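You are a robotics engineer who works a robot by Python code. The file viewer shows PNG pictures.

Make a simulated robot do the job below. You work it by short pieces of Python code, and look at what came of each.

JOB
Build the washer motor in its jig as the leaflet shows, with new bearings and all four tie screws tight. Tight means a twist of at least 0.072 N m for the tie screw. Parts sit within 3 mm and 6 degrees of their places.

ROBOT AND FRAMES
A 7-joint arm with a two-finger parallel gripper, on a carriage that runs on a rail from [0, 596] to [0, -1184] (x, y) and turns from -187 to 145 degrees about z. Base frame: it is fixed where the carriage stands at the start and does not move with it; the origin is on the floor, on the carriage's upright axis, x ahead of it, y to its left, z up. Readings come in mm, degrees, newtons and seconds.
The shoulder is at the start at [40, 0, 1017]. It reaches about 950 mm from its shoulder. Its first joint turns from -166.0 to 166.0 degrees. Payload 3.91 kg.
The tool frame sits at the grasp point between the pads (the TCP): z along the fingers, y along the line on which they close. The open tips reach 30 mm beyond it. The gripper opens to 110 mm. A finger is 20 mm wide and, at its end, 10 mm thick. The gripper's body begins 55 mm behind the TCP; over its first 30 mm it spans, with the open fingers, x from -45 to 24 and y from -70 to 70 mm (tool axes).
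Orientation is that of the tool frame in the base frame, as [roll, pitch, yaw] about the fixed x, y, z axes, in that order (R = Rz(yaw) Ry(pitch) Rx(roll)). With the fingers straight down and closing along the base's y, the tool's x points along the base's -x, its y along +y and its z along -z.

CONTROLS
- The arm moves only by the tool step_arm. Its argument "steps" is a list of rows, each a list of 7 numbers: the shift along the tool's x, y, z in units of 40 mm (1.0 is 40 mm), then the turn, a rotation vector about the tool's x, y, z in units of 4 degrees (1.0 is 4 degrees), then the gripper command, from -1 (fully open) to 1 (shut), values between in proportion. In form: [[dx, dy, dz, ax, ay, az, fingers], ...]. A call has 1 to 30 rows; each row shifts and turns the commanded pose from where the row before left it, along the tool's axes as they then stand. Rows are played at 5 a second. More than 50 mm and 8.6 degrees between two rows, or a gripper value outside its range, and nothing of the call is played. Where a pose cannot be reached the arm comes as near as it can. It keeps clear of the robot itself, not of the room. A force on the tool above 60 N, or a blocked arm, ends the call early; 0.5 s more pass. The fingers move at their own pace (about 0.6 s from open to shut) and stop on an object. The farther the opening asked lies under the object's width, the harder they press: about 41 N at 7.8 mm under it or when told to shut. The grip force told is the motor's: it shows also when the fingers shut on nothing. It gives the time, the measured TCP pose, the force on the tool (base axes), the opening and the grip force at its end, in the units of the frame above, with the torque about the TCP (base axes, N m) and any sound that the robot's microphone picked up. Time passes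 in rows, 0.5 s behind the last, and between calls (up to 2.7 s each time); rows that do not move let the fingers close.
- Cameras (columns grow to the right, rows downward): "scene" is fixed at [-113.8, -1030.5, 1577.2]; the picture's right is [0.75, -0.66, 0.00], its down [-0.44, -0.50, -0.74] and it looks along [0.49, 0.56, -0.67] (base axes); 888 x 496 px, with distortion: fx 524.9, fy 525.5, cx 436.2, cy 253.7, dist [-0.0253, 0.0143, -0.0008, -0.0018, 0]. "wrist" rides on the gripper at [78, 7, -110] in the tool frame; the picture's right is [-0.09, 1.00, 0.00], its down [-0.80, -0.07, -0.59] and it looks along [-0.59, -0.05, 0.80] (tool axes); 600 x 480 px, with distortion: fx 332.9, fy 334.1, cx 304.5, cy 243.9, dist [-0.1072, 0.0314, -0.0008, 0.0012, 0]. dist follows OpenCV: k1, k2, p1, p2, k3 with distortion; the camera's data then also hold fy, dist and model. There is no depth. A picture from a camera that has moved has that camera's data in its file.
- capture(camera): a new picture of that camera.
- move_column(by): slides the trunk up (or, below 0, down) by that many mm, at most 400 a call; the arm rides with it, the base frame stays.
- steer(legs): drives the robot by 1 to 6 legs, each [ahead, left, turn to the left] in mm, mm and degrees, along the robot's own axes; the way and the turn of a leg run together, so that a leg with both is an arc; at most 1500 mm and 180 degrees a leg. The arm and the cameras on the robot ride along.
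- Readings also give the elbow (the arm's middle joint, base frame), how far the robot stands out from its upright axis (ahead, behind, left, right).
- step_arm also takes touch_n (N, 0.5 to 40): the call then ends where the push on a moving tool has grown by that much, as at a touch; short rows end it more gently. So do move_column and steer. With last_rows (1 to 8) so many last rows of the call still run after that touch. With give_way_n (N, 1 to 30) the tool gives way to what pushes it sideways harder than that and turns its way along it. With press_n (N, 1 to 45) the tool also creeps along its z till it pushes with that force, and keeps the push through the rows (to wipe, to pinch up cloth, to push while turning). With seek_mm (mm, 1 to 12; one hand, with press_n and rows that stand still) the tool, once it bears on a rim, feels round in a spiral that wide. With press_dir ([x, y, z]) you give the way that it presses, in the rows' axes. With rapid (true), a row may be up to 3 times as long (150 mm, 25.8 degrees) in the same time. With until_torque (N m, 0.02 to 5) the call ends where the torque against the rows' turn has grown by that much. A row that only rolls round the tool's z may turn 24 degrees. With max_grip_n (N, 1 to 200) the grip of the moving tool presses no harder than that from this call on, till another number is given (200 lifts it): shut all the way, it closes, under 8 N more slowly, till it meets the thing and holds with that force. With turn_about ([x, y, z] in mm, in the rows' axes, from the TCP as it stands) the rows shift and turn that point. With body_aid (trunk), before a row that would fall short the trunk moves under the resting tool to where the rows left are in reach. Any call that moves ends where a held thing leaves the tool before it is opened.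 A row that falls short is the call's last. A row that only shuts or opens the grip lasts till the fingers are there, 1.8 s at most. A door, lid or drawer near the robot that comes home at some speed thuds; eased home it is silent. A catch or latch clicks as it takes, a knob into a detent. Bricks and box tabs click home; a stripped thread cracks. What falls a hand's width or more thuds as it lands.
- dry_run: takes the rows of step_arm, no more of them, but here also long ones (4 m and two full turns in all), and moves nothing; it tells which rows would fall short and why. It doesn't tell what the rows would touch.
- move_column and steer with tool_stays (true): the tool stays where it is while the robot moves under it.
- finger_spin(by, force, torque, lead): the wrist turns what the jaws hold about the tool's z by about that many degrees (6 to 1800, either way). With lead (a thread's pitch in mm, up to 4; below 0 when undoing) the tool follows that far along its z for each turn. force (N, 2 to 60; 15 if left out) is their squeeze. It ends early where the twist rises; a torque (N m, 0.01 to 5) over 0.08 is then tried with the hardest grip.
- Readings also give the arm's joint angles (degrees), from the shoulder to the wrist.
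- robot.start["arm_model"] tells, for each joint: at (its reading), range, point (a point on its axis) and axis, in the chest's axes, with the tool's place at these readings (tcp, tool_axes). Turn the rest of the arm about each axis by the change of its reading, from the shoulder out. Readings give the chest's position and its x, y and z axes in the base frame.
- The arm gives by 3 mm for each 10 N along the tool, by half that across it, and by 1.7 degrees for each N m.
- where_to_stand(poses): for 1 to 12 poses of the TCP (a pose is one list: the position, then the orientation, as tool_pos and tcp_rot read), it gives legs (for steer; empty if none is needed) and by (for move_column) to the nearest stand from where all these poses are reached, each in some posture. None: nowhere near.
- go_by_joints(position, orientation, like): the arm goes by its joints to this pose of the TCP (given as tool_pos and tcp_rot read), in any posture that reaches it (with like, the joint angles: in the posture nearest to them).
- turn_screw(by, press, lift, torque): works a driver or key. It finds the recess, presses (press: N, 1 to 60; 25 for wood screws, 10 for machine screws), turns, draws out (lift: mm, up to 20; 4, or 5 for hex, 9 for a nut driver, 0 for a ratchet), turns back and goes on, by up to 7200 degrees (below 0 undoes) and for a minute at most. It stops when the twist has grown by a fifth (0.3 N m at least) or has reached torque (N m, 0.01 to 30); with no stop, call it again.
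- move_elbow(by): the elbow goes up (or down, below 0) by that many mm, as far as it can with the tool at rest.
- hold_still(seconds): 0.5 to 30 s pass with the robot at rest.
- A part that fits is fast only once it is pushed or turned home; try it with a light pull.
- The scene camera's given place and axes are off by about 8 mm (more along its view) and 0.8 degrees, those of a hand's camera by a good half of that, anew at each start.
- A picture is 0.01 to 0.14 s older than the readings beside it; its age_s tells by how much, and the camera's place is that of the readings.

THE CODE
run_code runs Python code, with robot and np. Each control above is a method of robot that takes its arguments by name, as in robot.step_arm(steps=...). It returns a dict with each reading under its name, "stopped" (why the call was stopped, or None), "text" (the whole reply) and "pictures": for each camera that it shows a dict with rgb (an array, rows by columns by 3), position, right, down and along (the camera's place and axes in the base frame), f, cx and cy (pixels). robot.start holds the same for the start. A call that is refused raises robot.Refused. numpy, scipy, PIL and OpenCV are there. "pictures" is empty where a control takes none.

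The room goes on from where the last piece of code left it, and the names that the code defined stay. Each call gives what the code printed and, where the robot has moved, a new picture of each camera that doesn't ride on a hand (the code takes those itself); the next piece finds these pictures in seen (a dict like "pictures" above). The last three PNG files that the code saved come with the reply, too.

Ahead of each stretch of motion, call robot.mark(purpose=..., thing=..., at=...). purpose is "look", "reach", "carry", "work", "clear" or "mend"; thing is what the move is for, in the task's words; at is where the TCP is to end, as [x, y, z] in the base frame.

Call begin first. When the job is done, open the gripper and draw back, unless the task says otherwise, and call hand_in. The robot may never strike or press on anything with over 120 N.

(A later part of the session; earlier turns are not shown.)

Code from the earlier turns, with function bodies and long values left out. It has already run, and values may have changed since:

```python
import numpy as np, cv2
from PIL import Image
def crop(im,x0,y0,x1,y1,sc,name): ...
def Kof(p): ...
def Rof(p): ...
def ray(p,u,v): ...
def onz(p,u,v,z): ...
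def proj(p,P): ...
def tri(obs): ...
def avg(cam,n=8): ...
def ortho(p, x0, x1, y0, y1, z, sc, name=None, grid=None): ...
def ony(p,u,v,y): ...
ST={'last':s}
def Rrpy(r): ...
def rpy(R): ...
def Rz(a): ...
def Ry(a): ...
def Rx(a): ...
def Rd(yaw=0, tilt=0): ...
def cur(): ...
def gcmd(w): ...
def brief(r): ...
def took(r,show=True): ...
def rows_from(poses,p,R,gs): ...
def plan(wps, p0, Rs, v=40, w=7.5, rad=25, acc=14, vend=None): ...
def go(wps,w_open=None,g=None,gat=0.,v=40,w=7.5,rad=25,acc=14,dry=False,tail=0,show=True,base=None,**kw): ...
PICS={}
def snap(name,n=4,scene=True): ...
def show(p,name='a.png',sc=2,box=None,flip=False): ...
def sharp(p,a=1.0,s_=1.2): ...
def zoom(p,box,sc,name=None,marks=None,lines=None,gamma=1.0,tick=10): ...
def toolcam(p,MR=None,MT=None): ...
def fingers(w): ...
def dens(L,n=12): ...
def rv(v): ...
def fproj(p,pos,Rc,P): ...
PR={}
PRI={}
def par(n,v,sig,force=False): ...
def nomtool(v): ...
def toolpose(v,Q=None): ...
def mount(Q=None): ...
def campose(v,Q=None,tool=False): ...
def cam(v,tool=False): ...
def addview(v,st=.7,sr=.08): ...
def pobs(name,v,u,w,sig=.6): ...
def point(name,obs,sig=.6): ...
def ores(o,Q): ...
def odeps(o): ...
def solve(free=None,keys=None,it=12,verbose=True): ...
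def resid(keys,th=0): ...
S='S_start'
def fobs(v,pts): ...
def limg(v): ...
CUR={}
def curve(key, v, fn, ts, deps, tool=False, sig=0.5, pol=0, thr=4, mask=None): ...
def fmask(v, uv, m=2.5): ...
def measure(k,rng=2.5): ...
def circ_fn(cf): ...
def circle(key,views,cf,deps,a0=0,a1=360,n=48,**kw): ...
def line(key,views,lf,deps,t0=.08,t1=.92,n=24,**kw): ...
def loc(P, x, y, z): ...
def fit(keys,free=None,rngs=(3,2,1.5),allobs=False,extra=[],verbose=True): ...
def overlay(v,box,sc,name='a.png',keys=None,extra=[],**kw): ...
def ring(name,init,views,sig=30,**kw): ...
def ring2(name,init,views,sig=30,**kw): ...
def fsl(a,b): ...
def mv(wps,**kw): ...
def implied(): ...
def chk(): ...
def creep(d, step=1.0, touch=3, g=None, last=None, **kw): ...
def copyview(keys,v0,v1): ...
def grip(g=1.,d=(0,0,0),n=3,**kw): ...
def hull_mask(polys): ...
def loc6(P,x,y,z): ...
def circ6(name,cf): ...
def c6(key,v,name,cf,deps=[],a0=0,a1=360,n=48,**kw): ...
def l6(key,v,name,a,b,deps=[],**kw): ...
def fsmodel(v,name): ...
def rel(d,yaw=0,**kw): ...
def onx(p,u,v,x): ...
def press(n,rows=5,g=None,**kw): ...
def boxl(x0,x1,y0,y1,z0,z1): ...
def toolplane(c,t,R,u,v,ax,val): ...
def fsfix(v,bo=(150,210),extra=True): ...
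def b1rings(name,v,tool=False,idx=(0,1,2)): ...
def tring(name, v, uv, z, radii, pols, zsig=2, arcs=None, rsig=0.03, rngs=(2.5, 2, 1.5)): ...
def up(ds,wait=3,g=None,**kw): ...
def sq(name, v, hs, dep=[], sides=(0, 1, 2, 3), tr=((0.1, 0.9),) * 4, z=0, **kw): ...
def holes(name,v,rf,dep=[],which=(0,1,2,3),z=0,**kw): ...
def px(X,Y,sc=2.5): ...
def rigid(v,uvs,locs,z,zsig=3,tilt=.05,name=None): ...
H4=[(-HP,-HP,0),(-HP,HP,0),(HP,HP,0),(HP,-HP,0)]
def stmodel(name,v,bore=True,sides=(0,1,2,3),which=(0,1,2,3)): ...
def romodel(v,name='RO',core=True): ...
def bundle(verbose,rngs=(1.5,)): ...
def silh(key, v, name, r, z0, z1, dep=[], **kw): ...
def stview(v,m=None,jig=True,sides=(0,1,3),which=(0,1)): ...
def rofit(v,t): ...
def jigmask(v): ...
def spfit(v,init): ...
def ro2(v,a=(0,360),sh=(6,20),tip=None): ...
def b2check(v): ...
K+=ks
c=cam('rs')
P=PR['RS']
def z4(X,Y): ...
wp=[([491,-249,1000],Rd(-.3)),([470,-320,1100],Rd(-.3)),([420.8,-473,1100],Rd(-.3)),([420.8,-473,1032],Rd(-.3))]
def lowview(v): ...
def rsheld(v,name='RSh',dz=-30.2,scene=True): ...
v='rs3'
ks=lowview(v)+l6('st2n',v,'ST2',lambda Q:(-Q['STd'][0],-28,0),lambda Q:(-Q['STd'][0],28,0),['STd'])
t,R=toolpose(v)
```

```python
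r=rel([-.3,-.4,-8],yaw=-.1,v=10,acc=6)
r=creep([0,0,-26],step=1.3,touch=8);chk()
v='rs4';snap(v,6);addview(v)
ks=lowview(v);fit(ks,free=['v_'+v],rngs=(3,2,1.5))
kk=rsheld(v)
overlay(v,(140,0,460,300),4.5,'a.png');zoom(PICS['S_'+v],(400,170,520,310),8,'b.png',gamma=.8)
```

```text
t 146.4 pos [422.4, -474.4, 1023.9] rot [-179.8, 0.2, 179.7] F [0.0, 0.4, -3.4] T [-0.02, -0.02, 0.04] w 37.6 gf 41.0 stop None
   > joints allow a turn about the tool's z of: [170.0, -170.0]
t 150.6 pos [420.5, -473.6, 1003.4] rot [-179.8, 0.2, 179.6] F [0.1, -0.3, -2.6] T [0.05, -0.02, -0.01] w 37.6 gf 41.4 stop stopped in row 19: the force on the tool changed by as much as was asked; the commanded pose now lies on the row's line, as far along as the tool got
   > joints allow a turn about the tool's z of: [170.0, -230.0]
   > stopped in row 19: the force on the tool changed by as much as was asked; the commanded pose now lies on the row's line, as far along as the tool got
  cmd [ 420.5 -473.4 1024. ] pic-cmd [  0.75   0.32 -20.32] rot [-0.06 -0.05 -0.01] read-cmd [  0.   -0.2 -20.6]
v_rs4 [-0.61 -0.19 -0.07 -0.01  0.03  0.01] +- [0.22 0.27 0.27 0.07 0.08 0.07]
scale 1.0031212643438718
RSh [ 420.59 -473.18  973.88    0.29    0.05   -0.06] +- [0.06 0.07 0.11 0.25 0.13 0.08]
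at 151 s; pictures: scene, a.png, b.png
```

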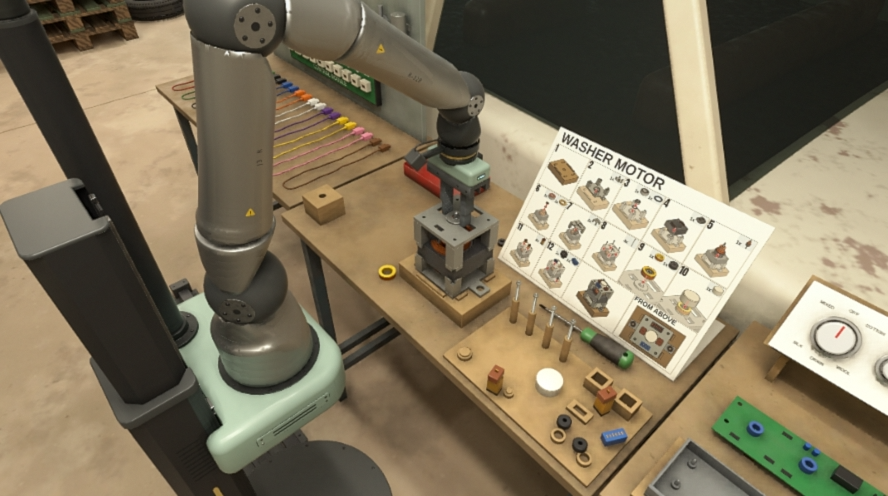

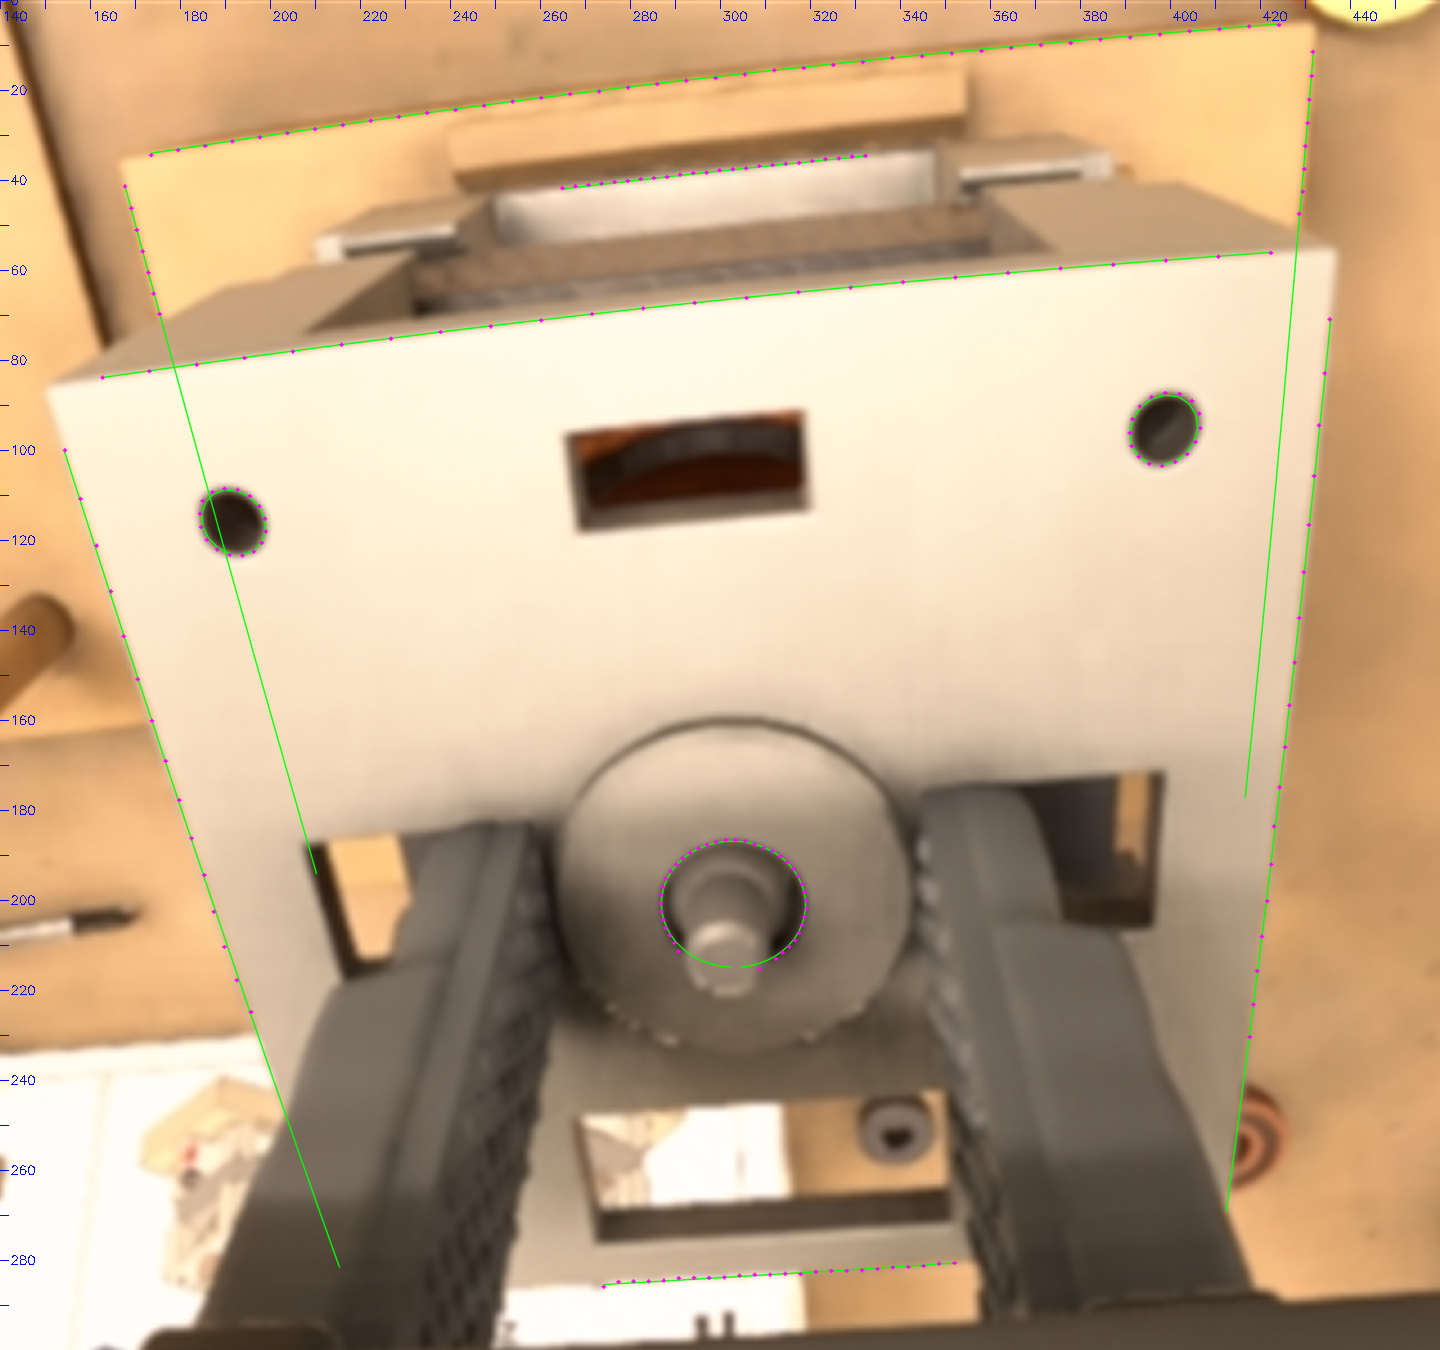

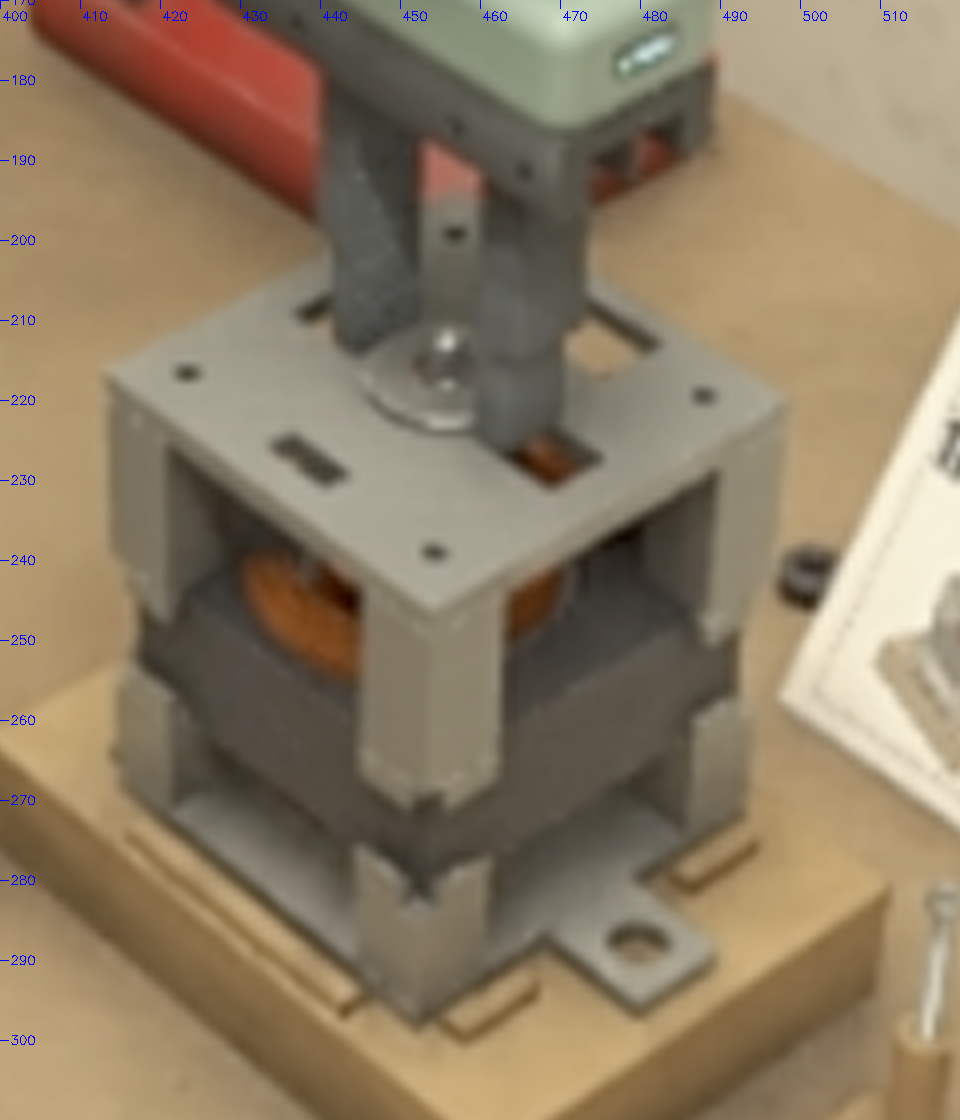

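```python
robot.mark(purpose="work",thing="rear end shield",at=[420.6,-473.2,1003])
r=press(20,5)
v='rs5';snap(v,4);addview(v)
ks=lowview(v);fit(ks,free=['v_'+v],rngs=(3,2,1.5))
kk=rsheld(v,dz=-30)
SC=[]
obs=[[('ro3',px(350,360)),('rs3',px(280,431)),('jig',px(178,646)),(S,(518.2,283.2)),('st4',px(75,612))],
     [('ro3',px(251,371)),('rs3',px(169,445)),('jig',px(48,653)),(S,(535.5,295.2))],
     [('ro3',px(156,383)),('rs3',px(63,457)),(S,(553.8,308.2))],
     [('ro3',px(66,396)),(S,(572.6,321.3))]]
addview('st4')
for o in obs:
    X,e=tri([(cam(a),*b) for a,b in o]);print(X,e);SC.append(X)
zoom(PICS['rs3'],(0,115,180,200),9,'a.png');zoom(PICS['sp'],(0,80,170,220),8,'b.png')
```

```text
t 151.8 pos [420.5, -473.6, 1003.4] rot [-179.9, 0.2, 179.6] F [-2.1, -0.7, 15.6] T [0.04, 0.08, 0.0] w 37.6 gf 41.4 stop None
   > mean force: [-1.93, -0.57, 12.29]
   > joints allow a turn about the tool's z of: [170.0, -230.0]
v_rs5 [-1.13 -0.1   0.78 -0.01  0.06  0.02] +- [0.22 0.27 0.27 0.07 0.08 0.07]
scale 1.000453235913011
RSh [ 420.44 -473.34  973.84    0.36   -0.01   -0.01] +- [0.06 0.07 0.11 0.25 0.12 0.08]
[ 434.98 -623.73  910.15] [0.35, 0.1, 0.81, 0.54, 0.18]
[ 434.99 -663.36  910.23] [0.6, 0.16, 0.52, 0.21]
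[ 435.16 -703.61  909.57] [0.41, 0.12, 0.54]
[ 435.56 -743.08  910.2 ] [0.37, 0.37]
at 152 s; pictures: scene, a.png, b.png
```

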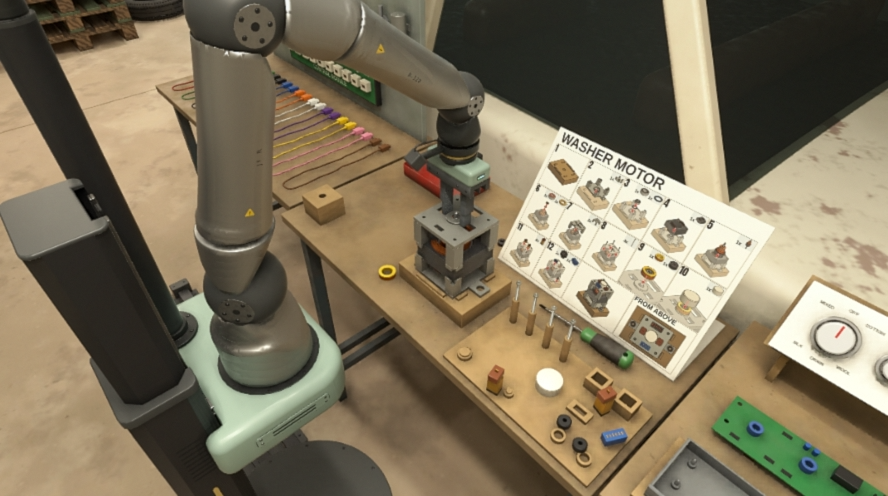

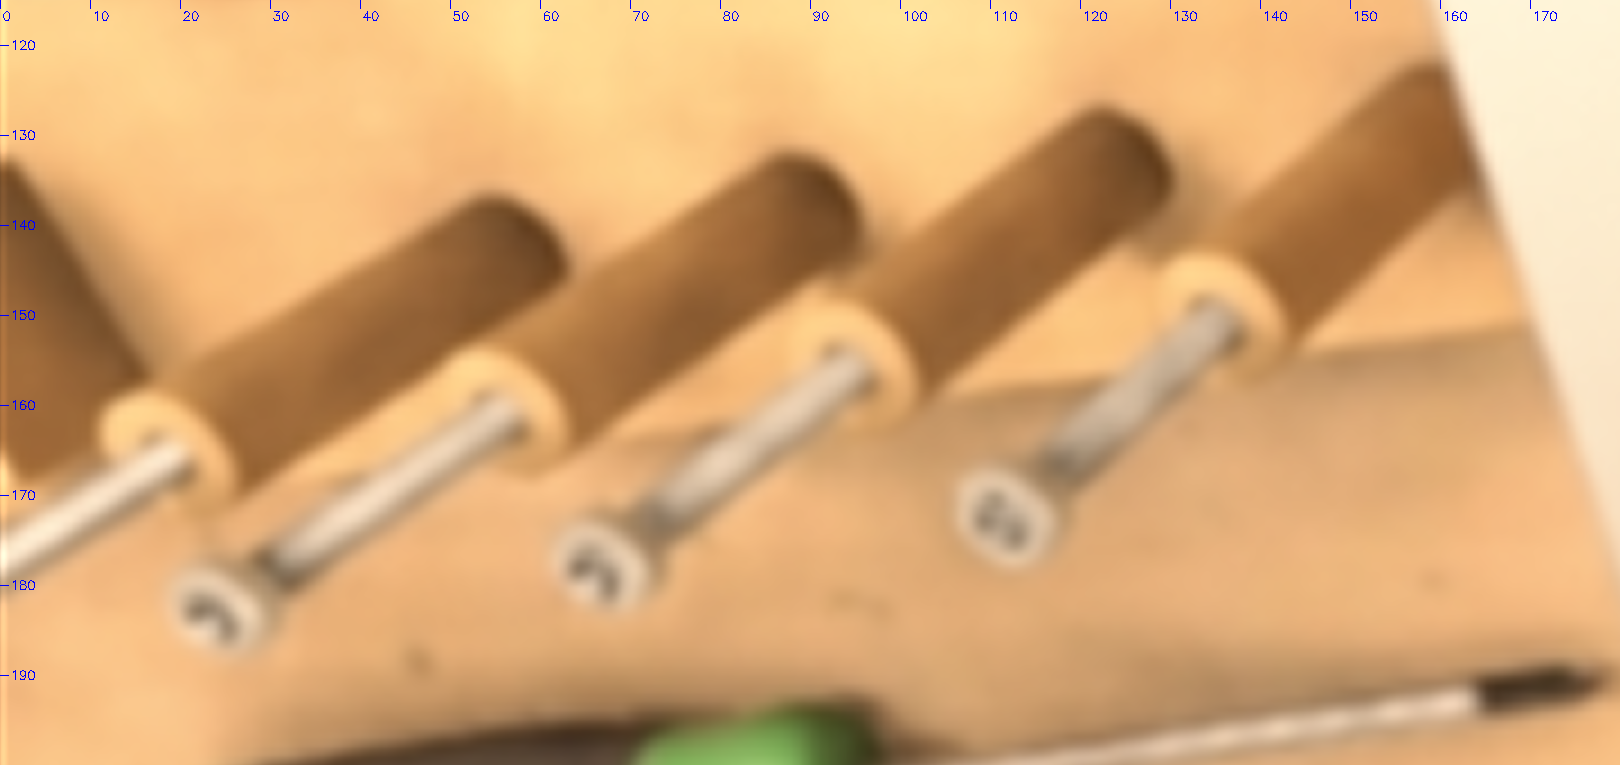

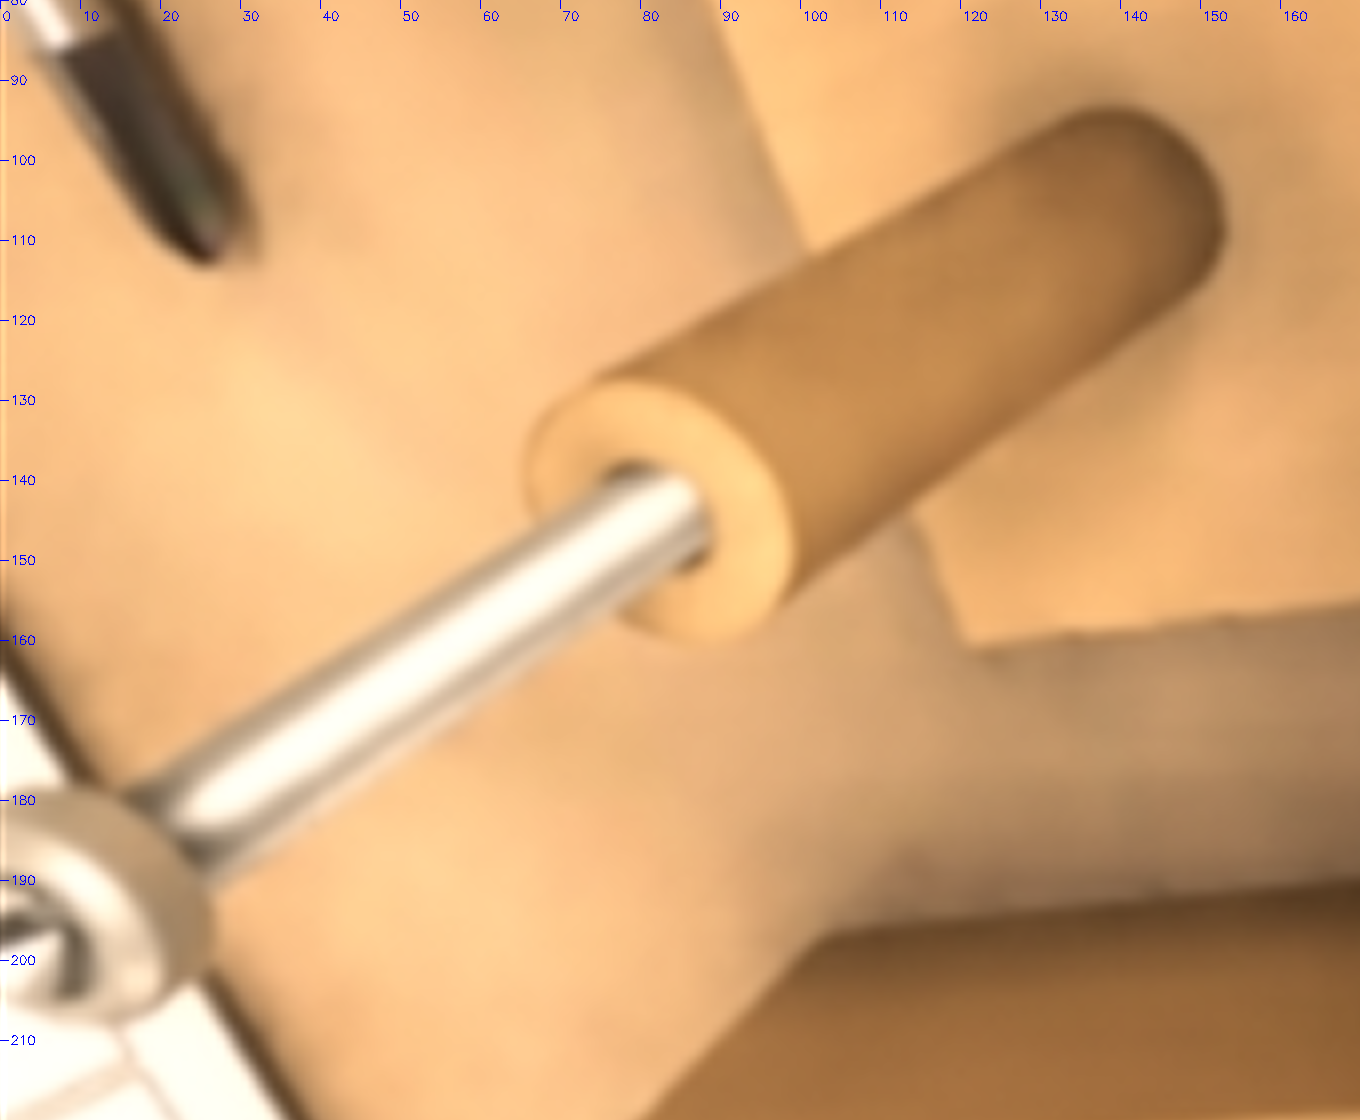

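```python
robot.mark(purpose="clear",thing="rear end shield",at=[420.5,-473.3,1035])
r=up([5.5],wait=0);r=up([1],wait=1,g=gcmd(48));t,R=chk()
ST['cmd']=(np.array([420.5,-473.3,1004.3]),Rd(-.3))
robot.mark(purpose="reach",thing="tie screw 1",at=[435,-623.7,937])
r=mv([([420.5,-473.3,1045],Rd()),([435,-623.7,1035],Rd()),([435,-623.7,952],Rd())],rad=[20,45],v=36,acc=10,w_open=22,gat=1.2);chk()
v='s1';snap(v,8);addview(v)
show(PICS[v],'a.png',2.5,(0,0,600,330));zoom(PICS[v],(265,90,345,220),10,'b.png')
```

```text
t 152.3 pos [420.5, -473.6, 1003.4] rot [-179.9, 0.1, 179.6] F [-0.3, -0.4, 0.0] T [0.06, 0.0, 0.04] w 37.6 gf 40.8 stop None
   > joints allow a turn about the tool's z of: [170.0, -230.0]
t 153.0 pos [420.5, -473.7, 1003.3] rot [-179.9, 0.1, 179.6] F [0.2, -1.0, 2.5] T [0.03, 0.05, -0.01] w 47.5 gf 0.1 stop None
   > joints allow a turn about the tool's z of: [170.0, -230.0]
  cmd [ 420.5 -473.4 1024. ] pic-cmd [  1.01  -0.03 -21.36] rot [ 0.08 -0.19  0.04] read-cmd [  0.   -0.3 -20.7]
t 155.6 pos [433.3, -623.6, 951.3] rot [179.9, 0.1, 179.6] F [-0.3, -0.2, -0.4] T [0.0, 0.0, 0.0] w 22.4 gf 0.0 stop None
   > joints allow a turn about the tool's z of: [250.0, -200.0]
  cmd [ 435.  -623.7  952. ] pic-cmd [-1.23  0.75  0.59] rot [ 0.13 -0.15 -0.14] read-cmd [-1.7  0.1 -0.7]
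at 156 s; pictures: scene, a.png, b.png
```

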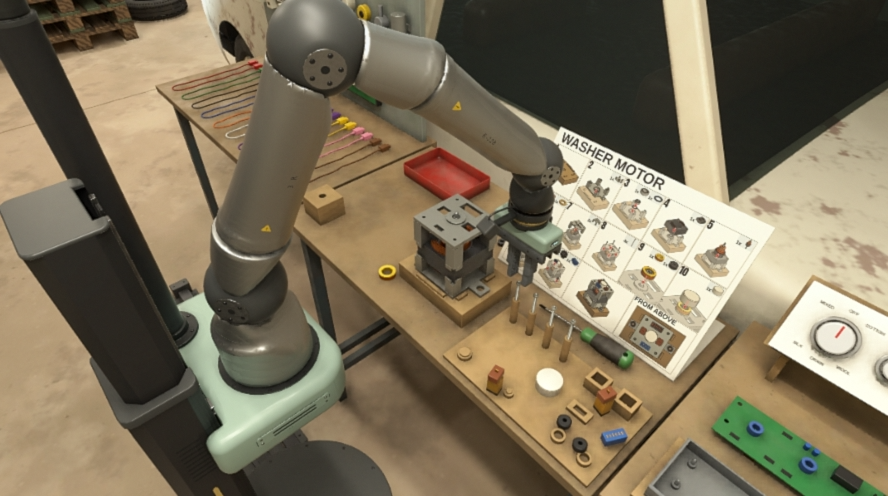

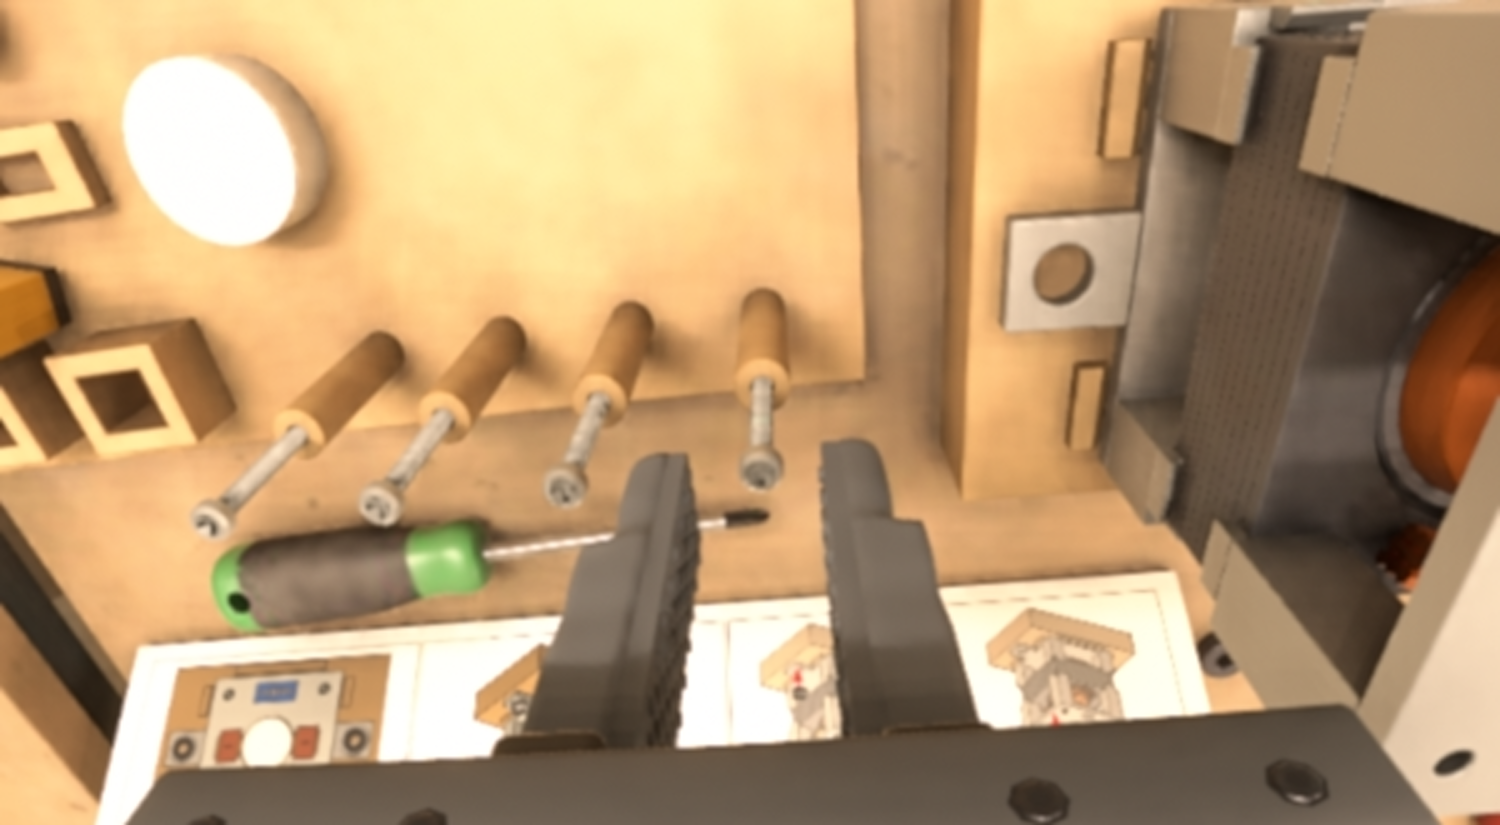

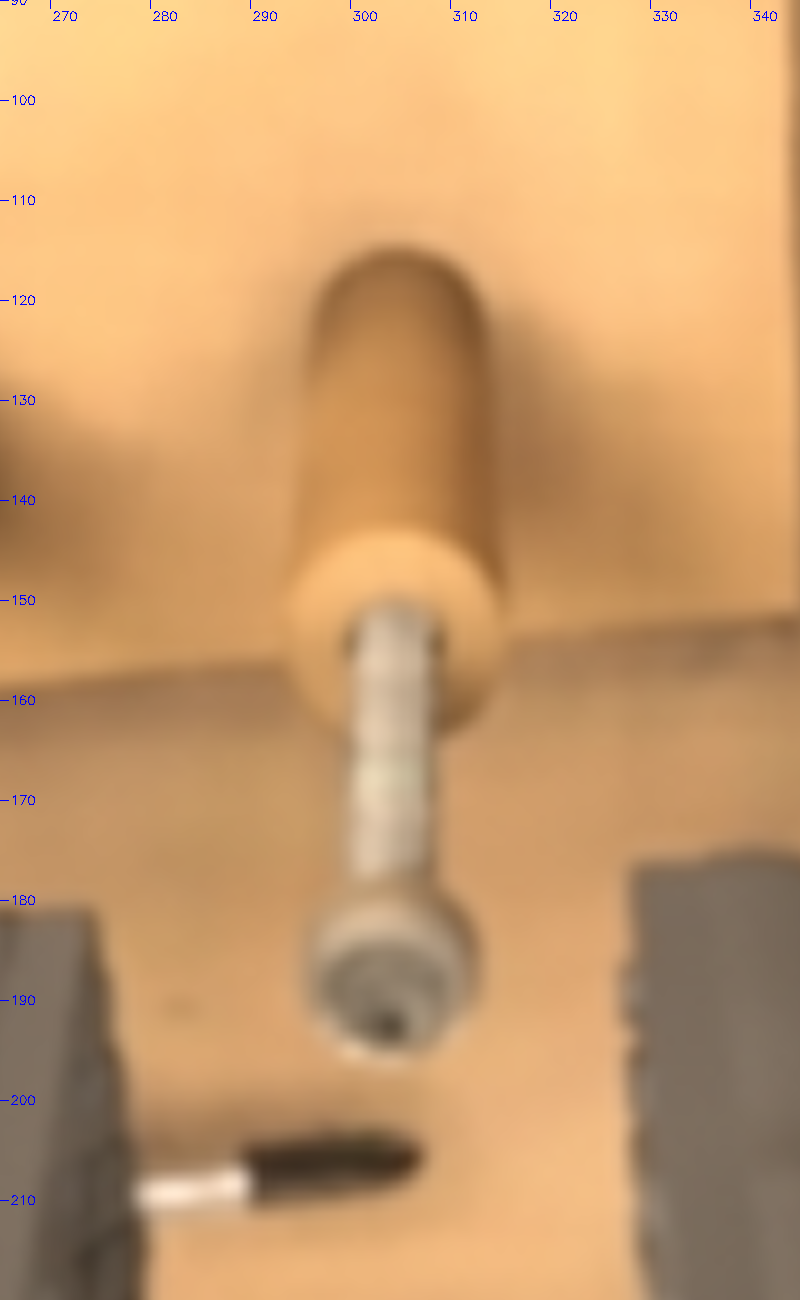

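```python
v='s1'
ks=copyview([('f2e0','ww4'),('jige3','jig')],'ww4',v)+copyview([('jige3','jig')],'jig',v)
ks+=line('brd2',[v],lambda Q:([385,Q['BRD'][0],Q['BRD'][1]],[455,Q['BRD'][0],Q['BRD'][1]]),['BRD'],t0=0,t1=1,n=20)
ks=list(dict.fromkeys(ks));fit(ks,free=['v_'+v],rngs=(3,2,1.5));K+=ks
par('HD',[4.3,-1,-3.5,2.4,6.6,-40],np.array([1,1,1,.5,1,5]),force=True)
kh=[]
vsn={0:['s1','st4','jig','rs3','sp'],1:['s1','rs3','jig'],2:['s1','rs3'],3:['s1','ro3']}
for i in range(4):
    par('SC%d'%i,[*SC[i][:2],910.5,0,0,0],np.array([2,2,2,.7,.7,.01]),force=True)
    for vv in vsn[i]:
        o=campose(vv)[0]-PR['SC%d'%i][:3];a=np.degrees(np.arctan2(o[1],o[0]))
        kh+=c6('hd%d'%i,vv,'SC%d'%i,lambda Q:[0,0,Q['HD'][1],Q['HD'][0]],['HD'],a0=a+95,a1=a+265,n=14)
        kh+=c6('hb%d'%i,vv,'SC%d'%i,lambda Q:[0,0,Q['HD'][2],Q['HD'][0]],['HD'],a0=a+40,a1=a+85,n=5)+c6('hc%d'%i,vv,'SC%d'%i,lambda Q:[0,0,Q['HD'][2],Q['HD'][0]],['HD'],a0=a-85,a1=a-40,n=5)
        kh+=silh('hs%d'%i,vv,'SC%d'%i,lambda Q:Q['HD'][3],-34,-14,['HD'])
PRI['HD'][1][1]=.01
fit(kh,free=['HD']+['SC%d'%i for i in range(4)],rngs=(2,1.5,1.2))
ims=[]
for vv,i in[('s1',0),('sp',0),('st4',0),('s1',1),('s1',2),('s1',3)]:
    c0=proj(cam(vv),PR['SC%d'%i][:3])[0];ims.append(overlay(vv,(c0[0]-18,c0[1]-30,c0[0]+28,c0[1]+16),11,None,keys=kh)[:495,:495])
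Image.fromarray(np.vstack([np.hstack(ims[:3]),np.hstack(ims[3:])])).save('a.png')
t,R=toolpose(v);print(t,rpy(R),R.T@(PR['SC0'][:3]-t))
```

```text
v_s1 [ 0.22 -0.66 -0.31 -0.02 -0.   -0.03] +- [0.27 0.22 0.53 0.08 0.08 0.07]
HD [  4.46  -1.    -2.22   2.25   6.6  -40.  ] +- [0.05 0.01 0.19 0.03 1.   5.  ]
SC0 [ 435.23 -623.22  910.63   -0.11   -0.55   -0.  ] +- [0.07 0.06 0.14 0.17 0.2  0.01]
SC1 [ 435.23 -663.43  910.31    0.18   -0.71    0.  ] +- [0.12 0.14 0.21 0.43 0.34 0.01]
SC2 [ 435.57 -703.86  909.94    0.05   -0.36   -0.  ] +- [0.19 0.26 0.36 0.54 0.39 0.01]
SC3 [ 435.09 -742.08  911.37   -0.16    0.34   -0.  ] +- [0.26 0.5  0.52 0.61 0.39 0.01]
[ 433.99 -623.62  952.28] [179.89   0.15 179.83] [-1.13  0.32 41.65]
at 156 s; pictures: a.png
```

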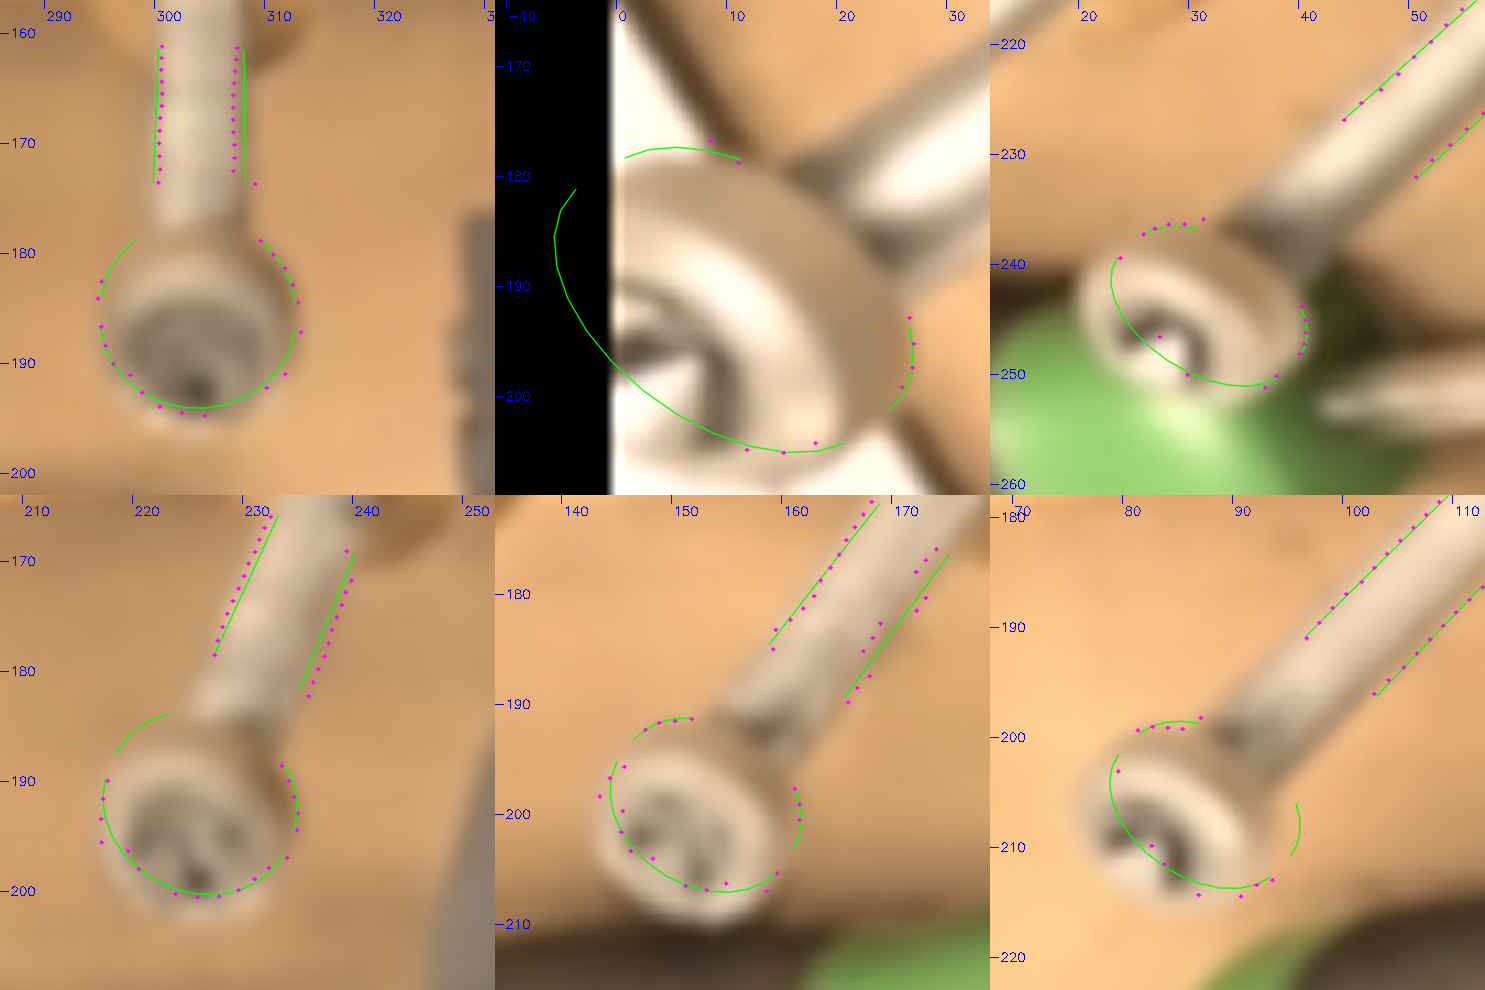

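```python
r=rel([1.2,.3,-14.7],v=12,acc=6)
r=grip(1.,n=4)
snap('s1g',4,scene=False)
par('RS2',[420.45,-473.3,973.85,0,0,-.02],np.array([1,1,.5,.1,.1,.5]),force=True)
def hole(i): return loc6(PR['RS2'],*H4[i])
h=hole(0);print(h)
robot.mark(purpose="carry",thing="tie screw 1",at=[h[0],h[1],1009])
ST['cmd']=(np.array([435.2,-623.3,937.6]),Rd(-.1))
r=mv([([435.2,-623.3,1030],Rd()),([420,-595,1135],Rd()),([h[0],h[1],1135],Rd()),([h[0],h[1],1112],Rd())],rad=[25,35,18],v=32,acc=7,tail=2);chk()
v='s1h';snap(v,8);addview(v)
show(PICS[v],'a.png',2.5,(0,0,600,330));zoom(PICS[v],(265,80,345,220),9,'b.png');zoom(PICS['S_'+v],(410,130,500,260),9,'c.png',gamma=.8)
```

```text
t 156.7 pos [435.9, -624.7, 936.8] rot [179.9, 0.1, 179.8] F [-0.7, 0.3, -0.2] T [0.01, -0.01, 0.04] w 22.4 gf 0.0 stop None
   > joints allow a turn about the tool's z of: [250.0, -200.0]
t 157.8 pos [435.8, -624.6, 936.9] rot [180.0, 0.1, 179.8] F [-0.7, -0.5, 0.2] T [0.0, 0.0, -0.01] w 7.8 gf 41.2 stop None
   > mean force: [0.0, -0.19, -0.05]
   > joints allow a turn about the tool's z of: [250.0, -200.0]
[ 378.54 -515.19  973.85]
t 161.1 pos [379.3, -515.8, 1110.2] rot [179.9, 0.1, 179.8] F [-0.9, -0.6, -0.7] T [0.0, -0.01, 0.01] w 7.8 gf 41.0 stop None
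   > mean force: [0.04, -0.14, -0.25]
   > joints allow a turn about the tool's z of: [250.0, -150.0]
  cmd [ 378.54 -515.19 1112.  ] pic-cmd [ 1.07 -0.2  -2.81] rot [ 0.1  -0.07 -0.27] read-cmd [ 0.76 -0.61 -1.8 ]
at 161 s; pictures: scene, a.png, b.png, c.png
```

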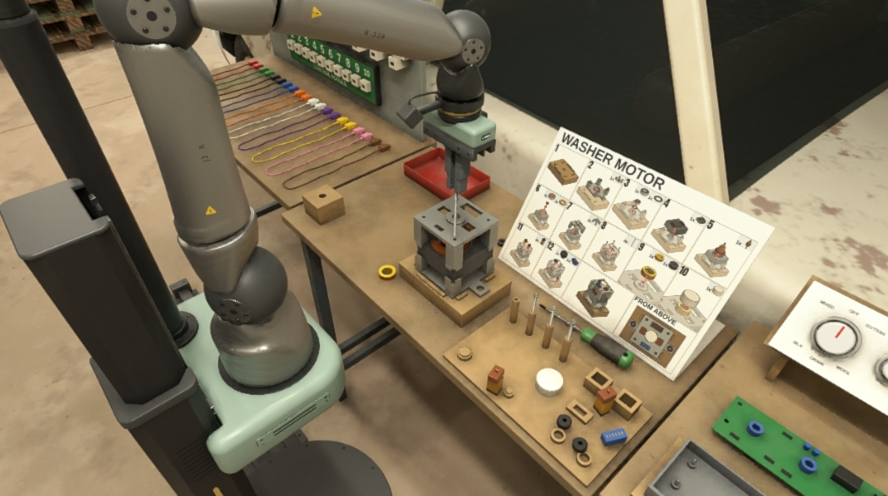

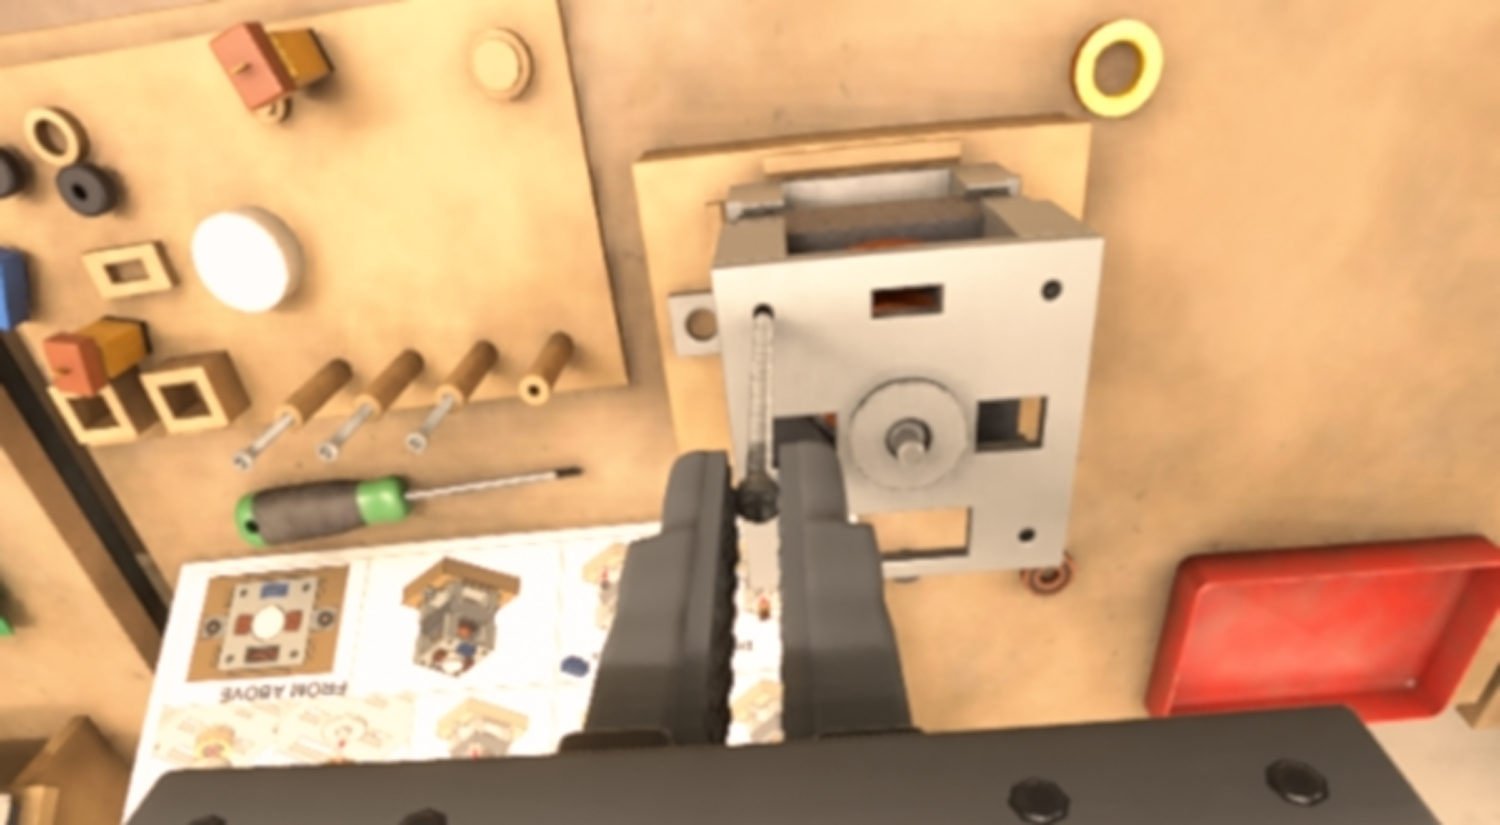

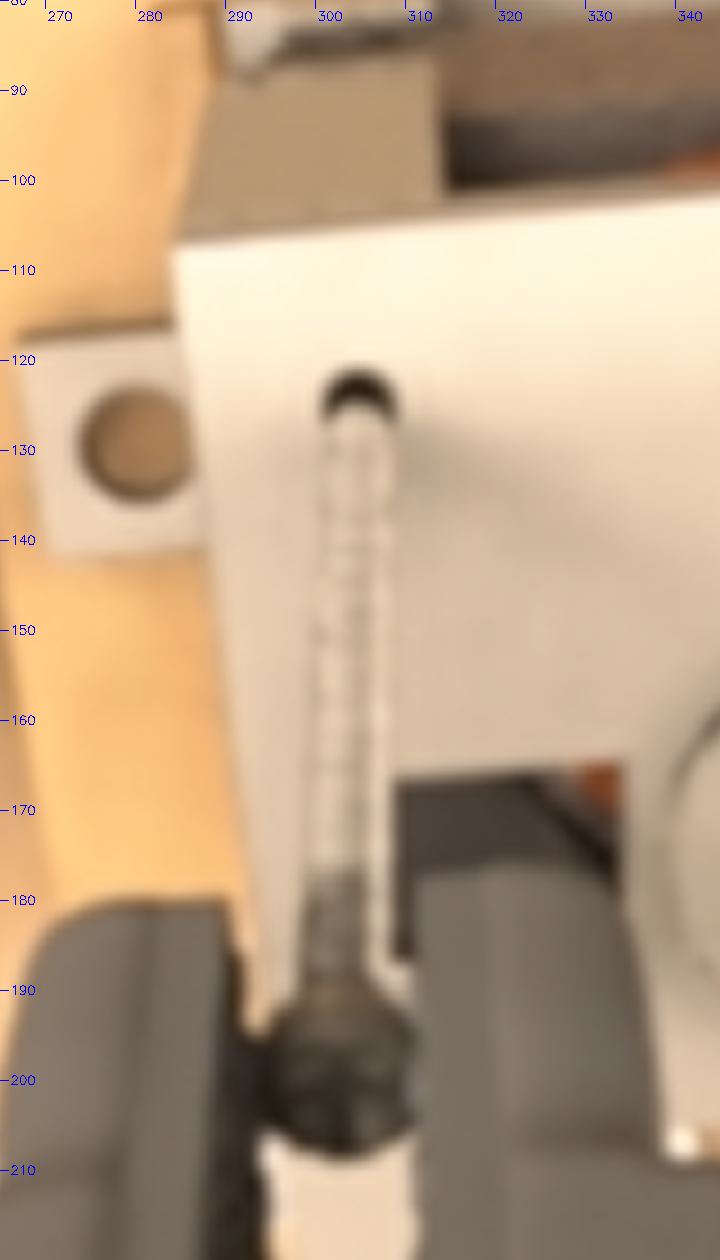

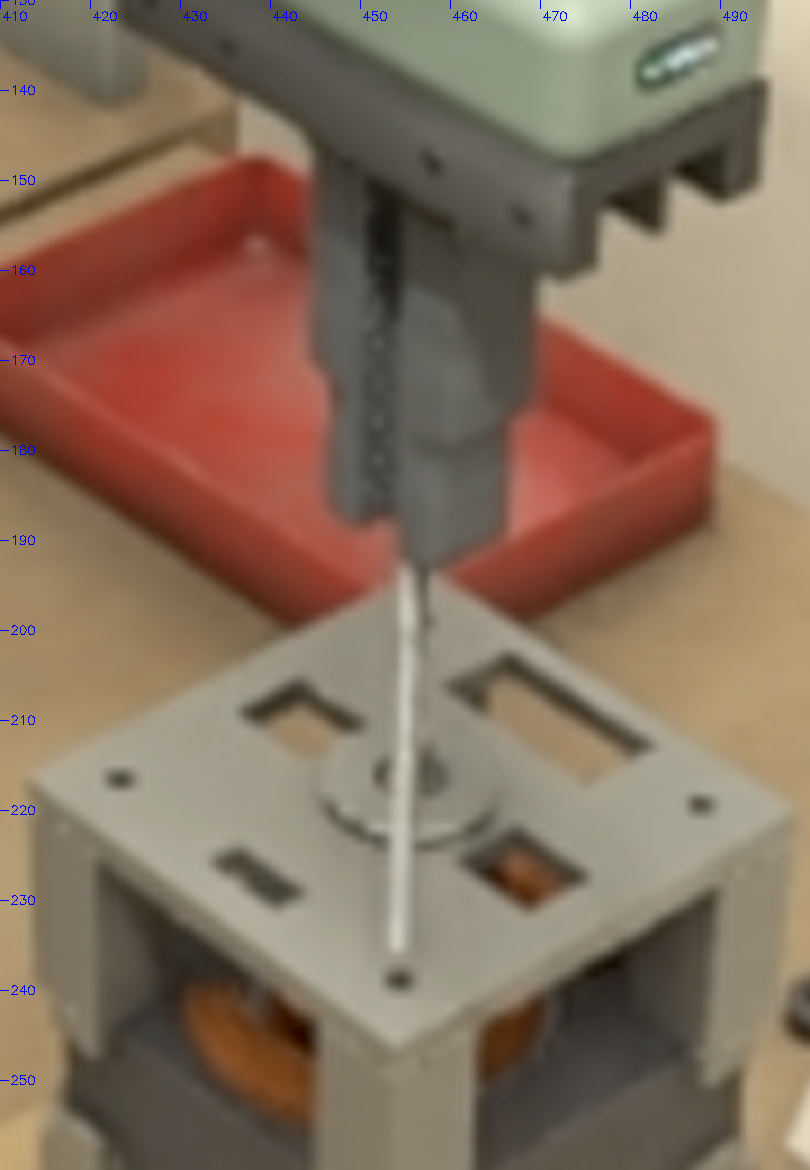

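```python
def rsview(v,jig=True,which=(0,1,2,3),sides=(0,1,2,3),mask=None,boss=True):
    ks=sq('RS2',v,lambda Q:Q['RSd'][0],['RSd'],sides=sides,mask=mask,tr=((.05,.95),)*4)+holes('RS2',v,lambda Q:Q['RSd'][1],['RSd'],which=which,mask=mask)
    if jig:
        kj=copyview([k for k in K if k[0] in('jige0','jige1','jige3')],'jig',v)
        P=np.array([loc6(PR['RS2'],a*57,b*57,z) for a in(-1,1) for b in(-1,1) for z in(0,-130)])
        sh=fproj(PICS[v],*campose(v),P)
        for k in kj: CUR[k]['mask']=hull_mask([cv2.convexHull(sh.astype(np.float32))[:,0]])
        ks+=kj
    return ks
v='s1h'
ks=rsview(v,which=(1,2))+copyview([('COILo','jig'),('COILi','jig')],'jig',v)+copyview([('PEG','sp')],'sp',v)
fit(ks,free=['v_'+v],rngs=(3,2))
ks+=holes('RS2','S_'+v,lambda Q:Q['RSd'][1],['RSd'],which=(0,1,3))+holes('RS2','S_s1',lambda Q:Q['RSd'][1],['RSd'])
K+=ks;fit(ks,free=['RS2'],rngs=(2,));bundle(['RS2','v_'+v,'mount'])
h=hole(0);t,R=toolpose(v)
print('hole',h,proj(cam(v),h),proj(cam('S_'+v),h),'tcp',t,rpy(R))
print('ideal tip',t+129.3*R[:,2],proj(cam(v),t+129.3*R[:,2]),proj(cam('S_'+v),t+129.3*R[:,2]))
def circ3(c,r): a=np.linspace(0,2*np.pi,30);return np.stack([c[0]+r*np.cos(a),c[1]+r*np.sin(a),np.full(30,c[2])],1)
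def tipview(v,i,L=129.3):
    t,R=toolpose(v);h=hole(i);tp=t+L*R[:,2];ims=[]
    for vv,hw in((v,12),('S_'+v,9)):
        c0=proj(cam(vv),h)[0];sc=700/(2*hw)
        ims.append(zoom(PICS[vv],(c0[0]-hw,c0[1]-hw,c0[0]+hw,c0[1]+hw),sc,None,lines=[proj(cam(vv),circ3(h,3)),(proj(cam(vv),circ3(tp,2.4)),(255,0,0))],tick=2,gamma=1.6)[:690,:690])
    Image.fromarray(np.hstack(ims)).save('a.png')
tipview(v,0)
```

```text
v_s1h [-0.43 -0.62  0.53  0.13  0.02  0.03] +- [0.2  0.19 0.22 0.04 0.05 0.05]
RS2 [ 420.39 -473.21  974.14   -0.04    0.04   -0.06] +- [0.13 0.11 0.22 0.09 0.09 0.1 ]
RS2 [ 420.63 -472.73  973.76   -0.      0.01   -0.07] +- [0.35 0.27 0.34 0.09 0.09 0.12]
mount [-2.51  1.69  2.41  0.38 -0.52  0.02] +- [0.31 0.18 0.14 0.04 0.05 0.05]
v_s1h [-0.28  0.1   0.75  0.02  0.04  0.03] +- [0.35 0.36 0.33 0.06 0.06 0.05]
hole [ 378.67 -514.57  973.76] [[305.07 124.74]] [[454.22 238.9 ]] tcp [ 379.33 -515.28 1109.94] [179.89   0.04 179.76]
ideal tip [ 379.41 -515.03  980.64] [[304.49 128.79]] [[454.81 235.83]]
at 161 s; pictures: a.png
```

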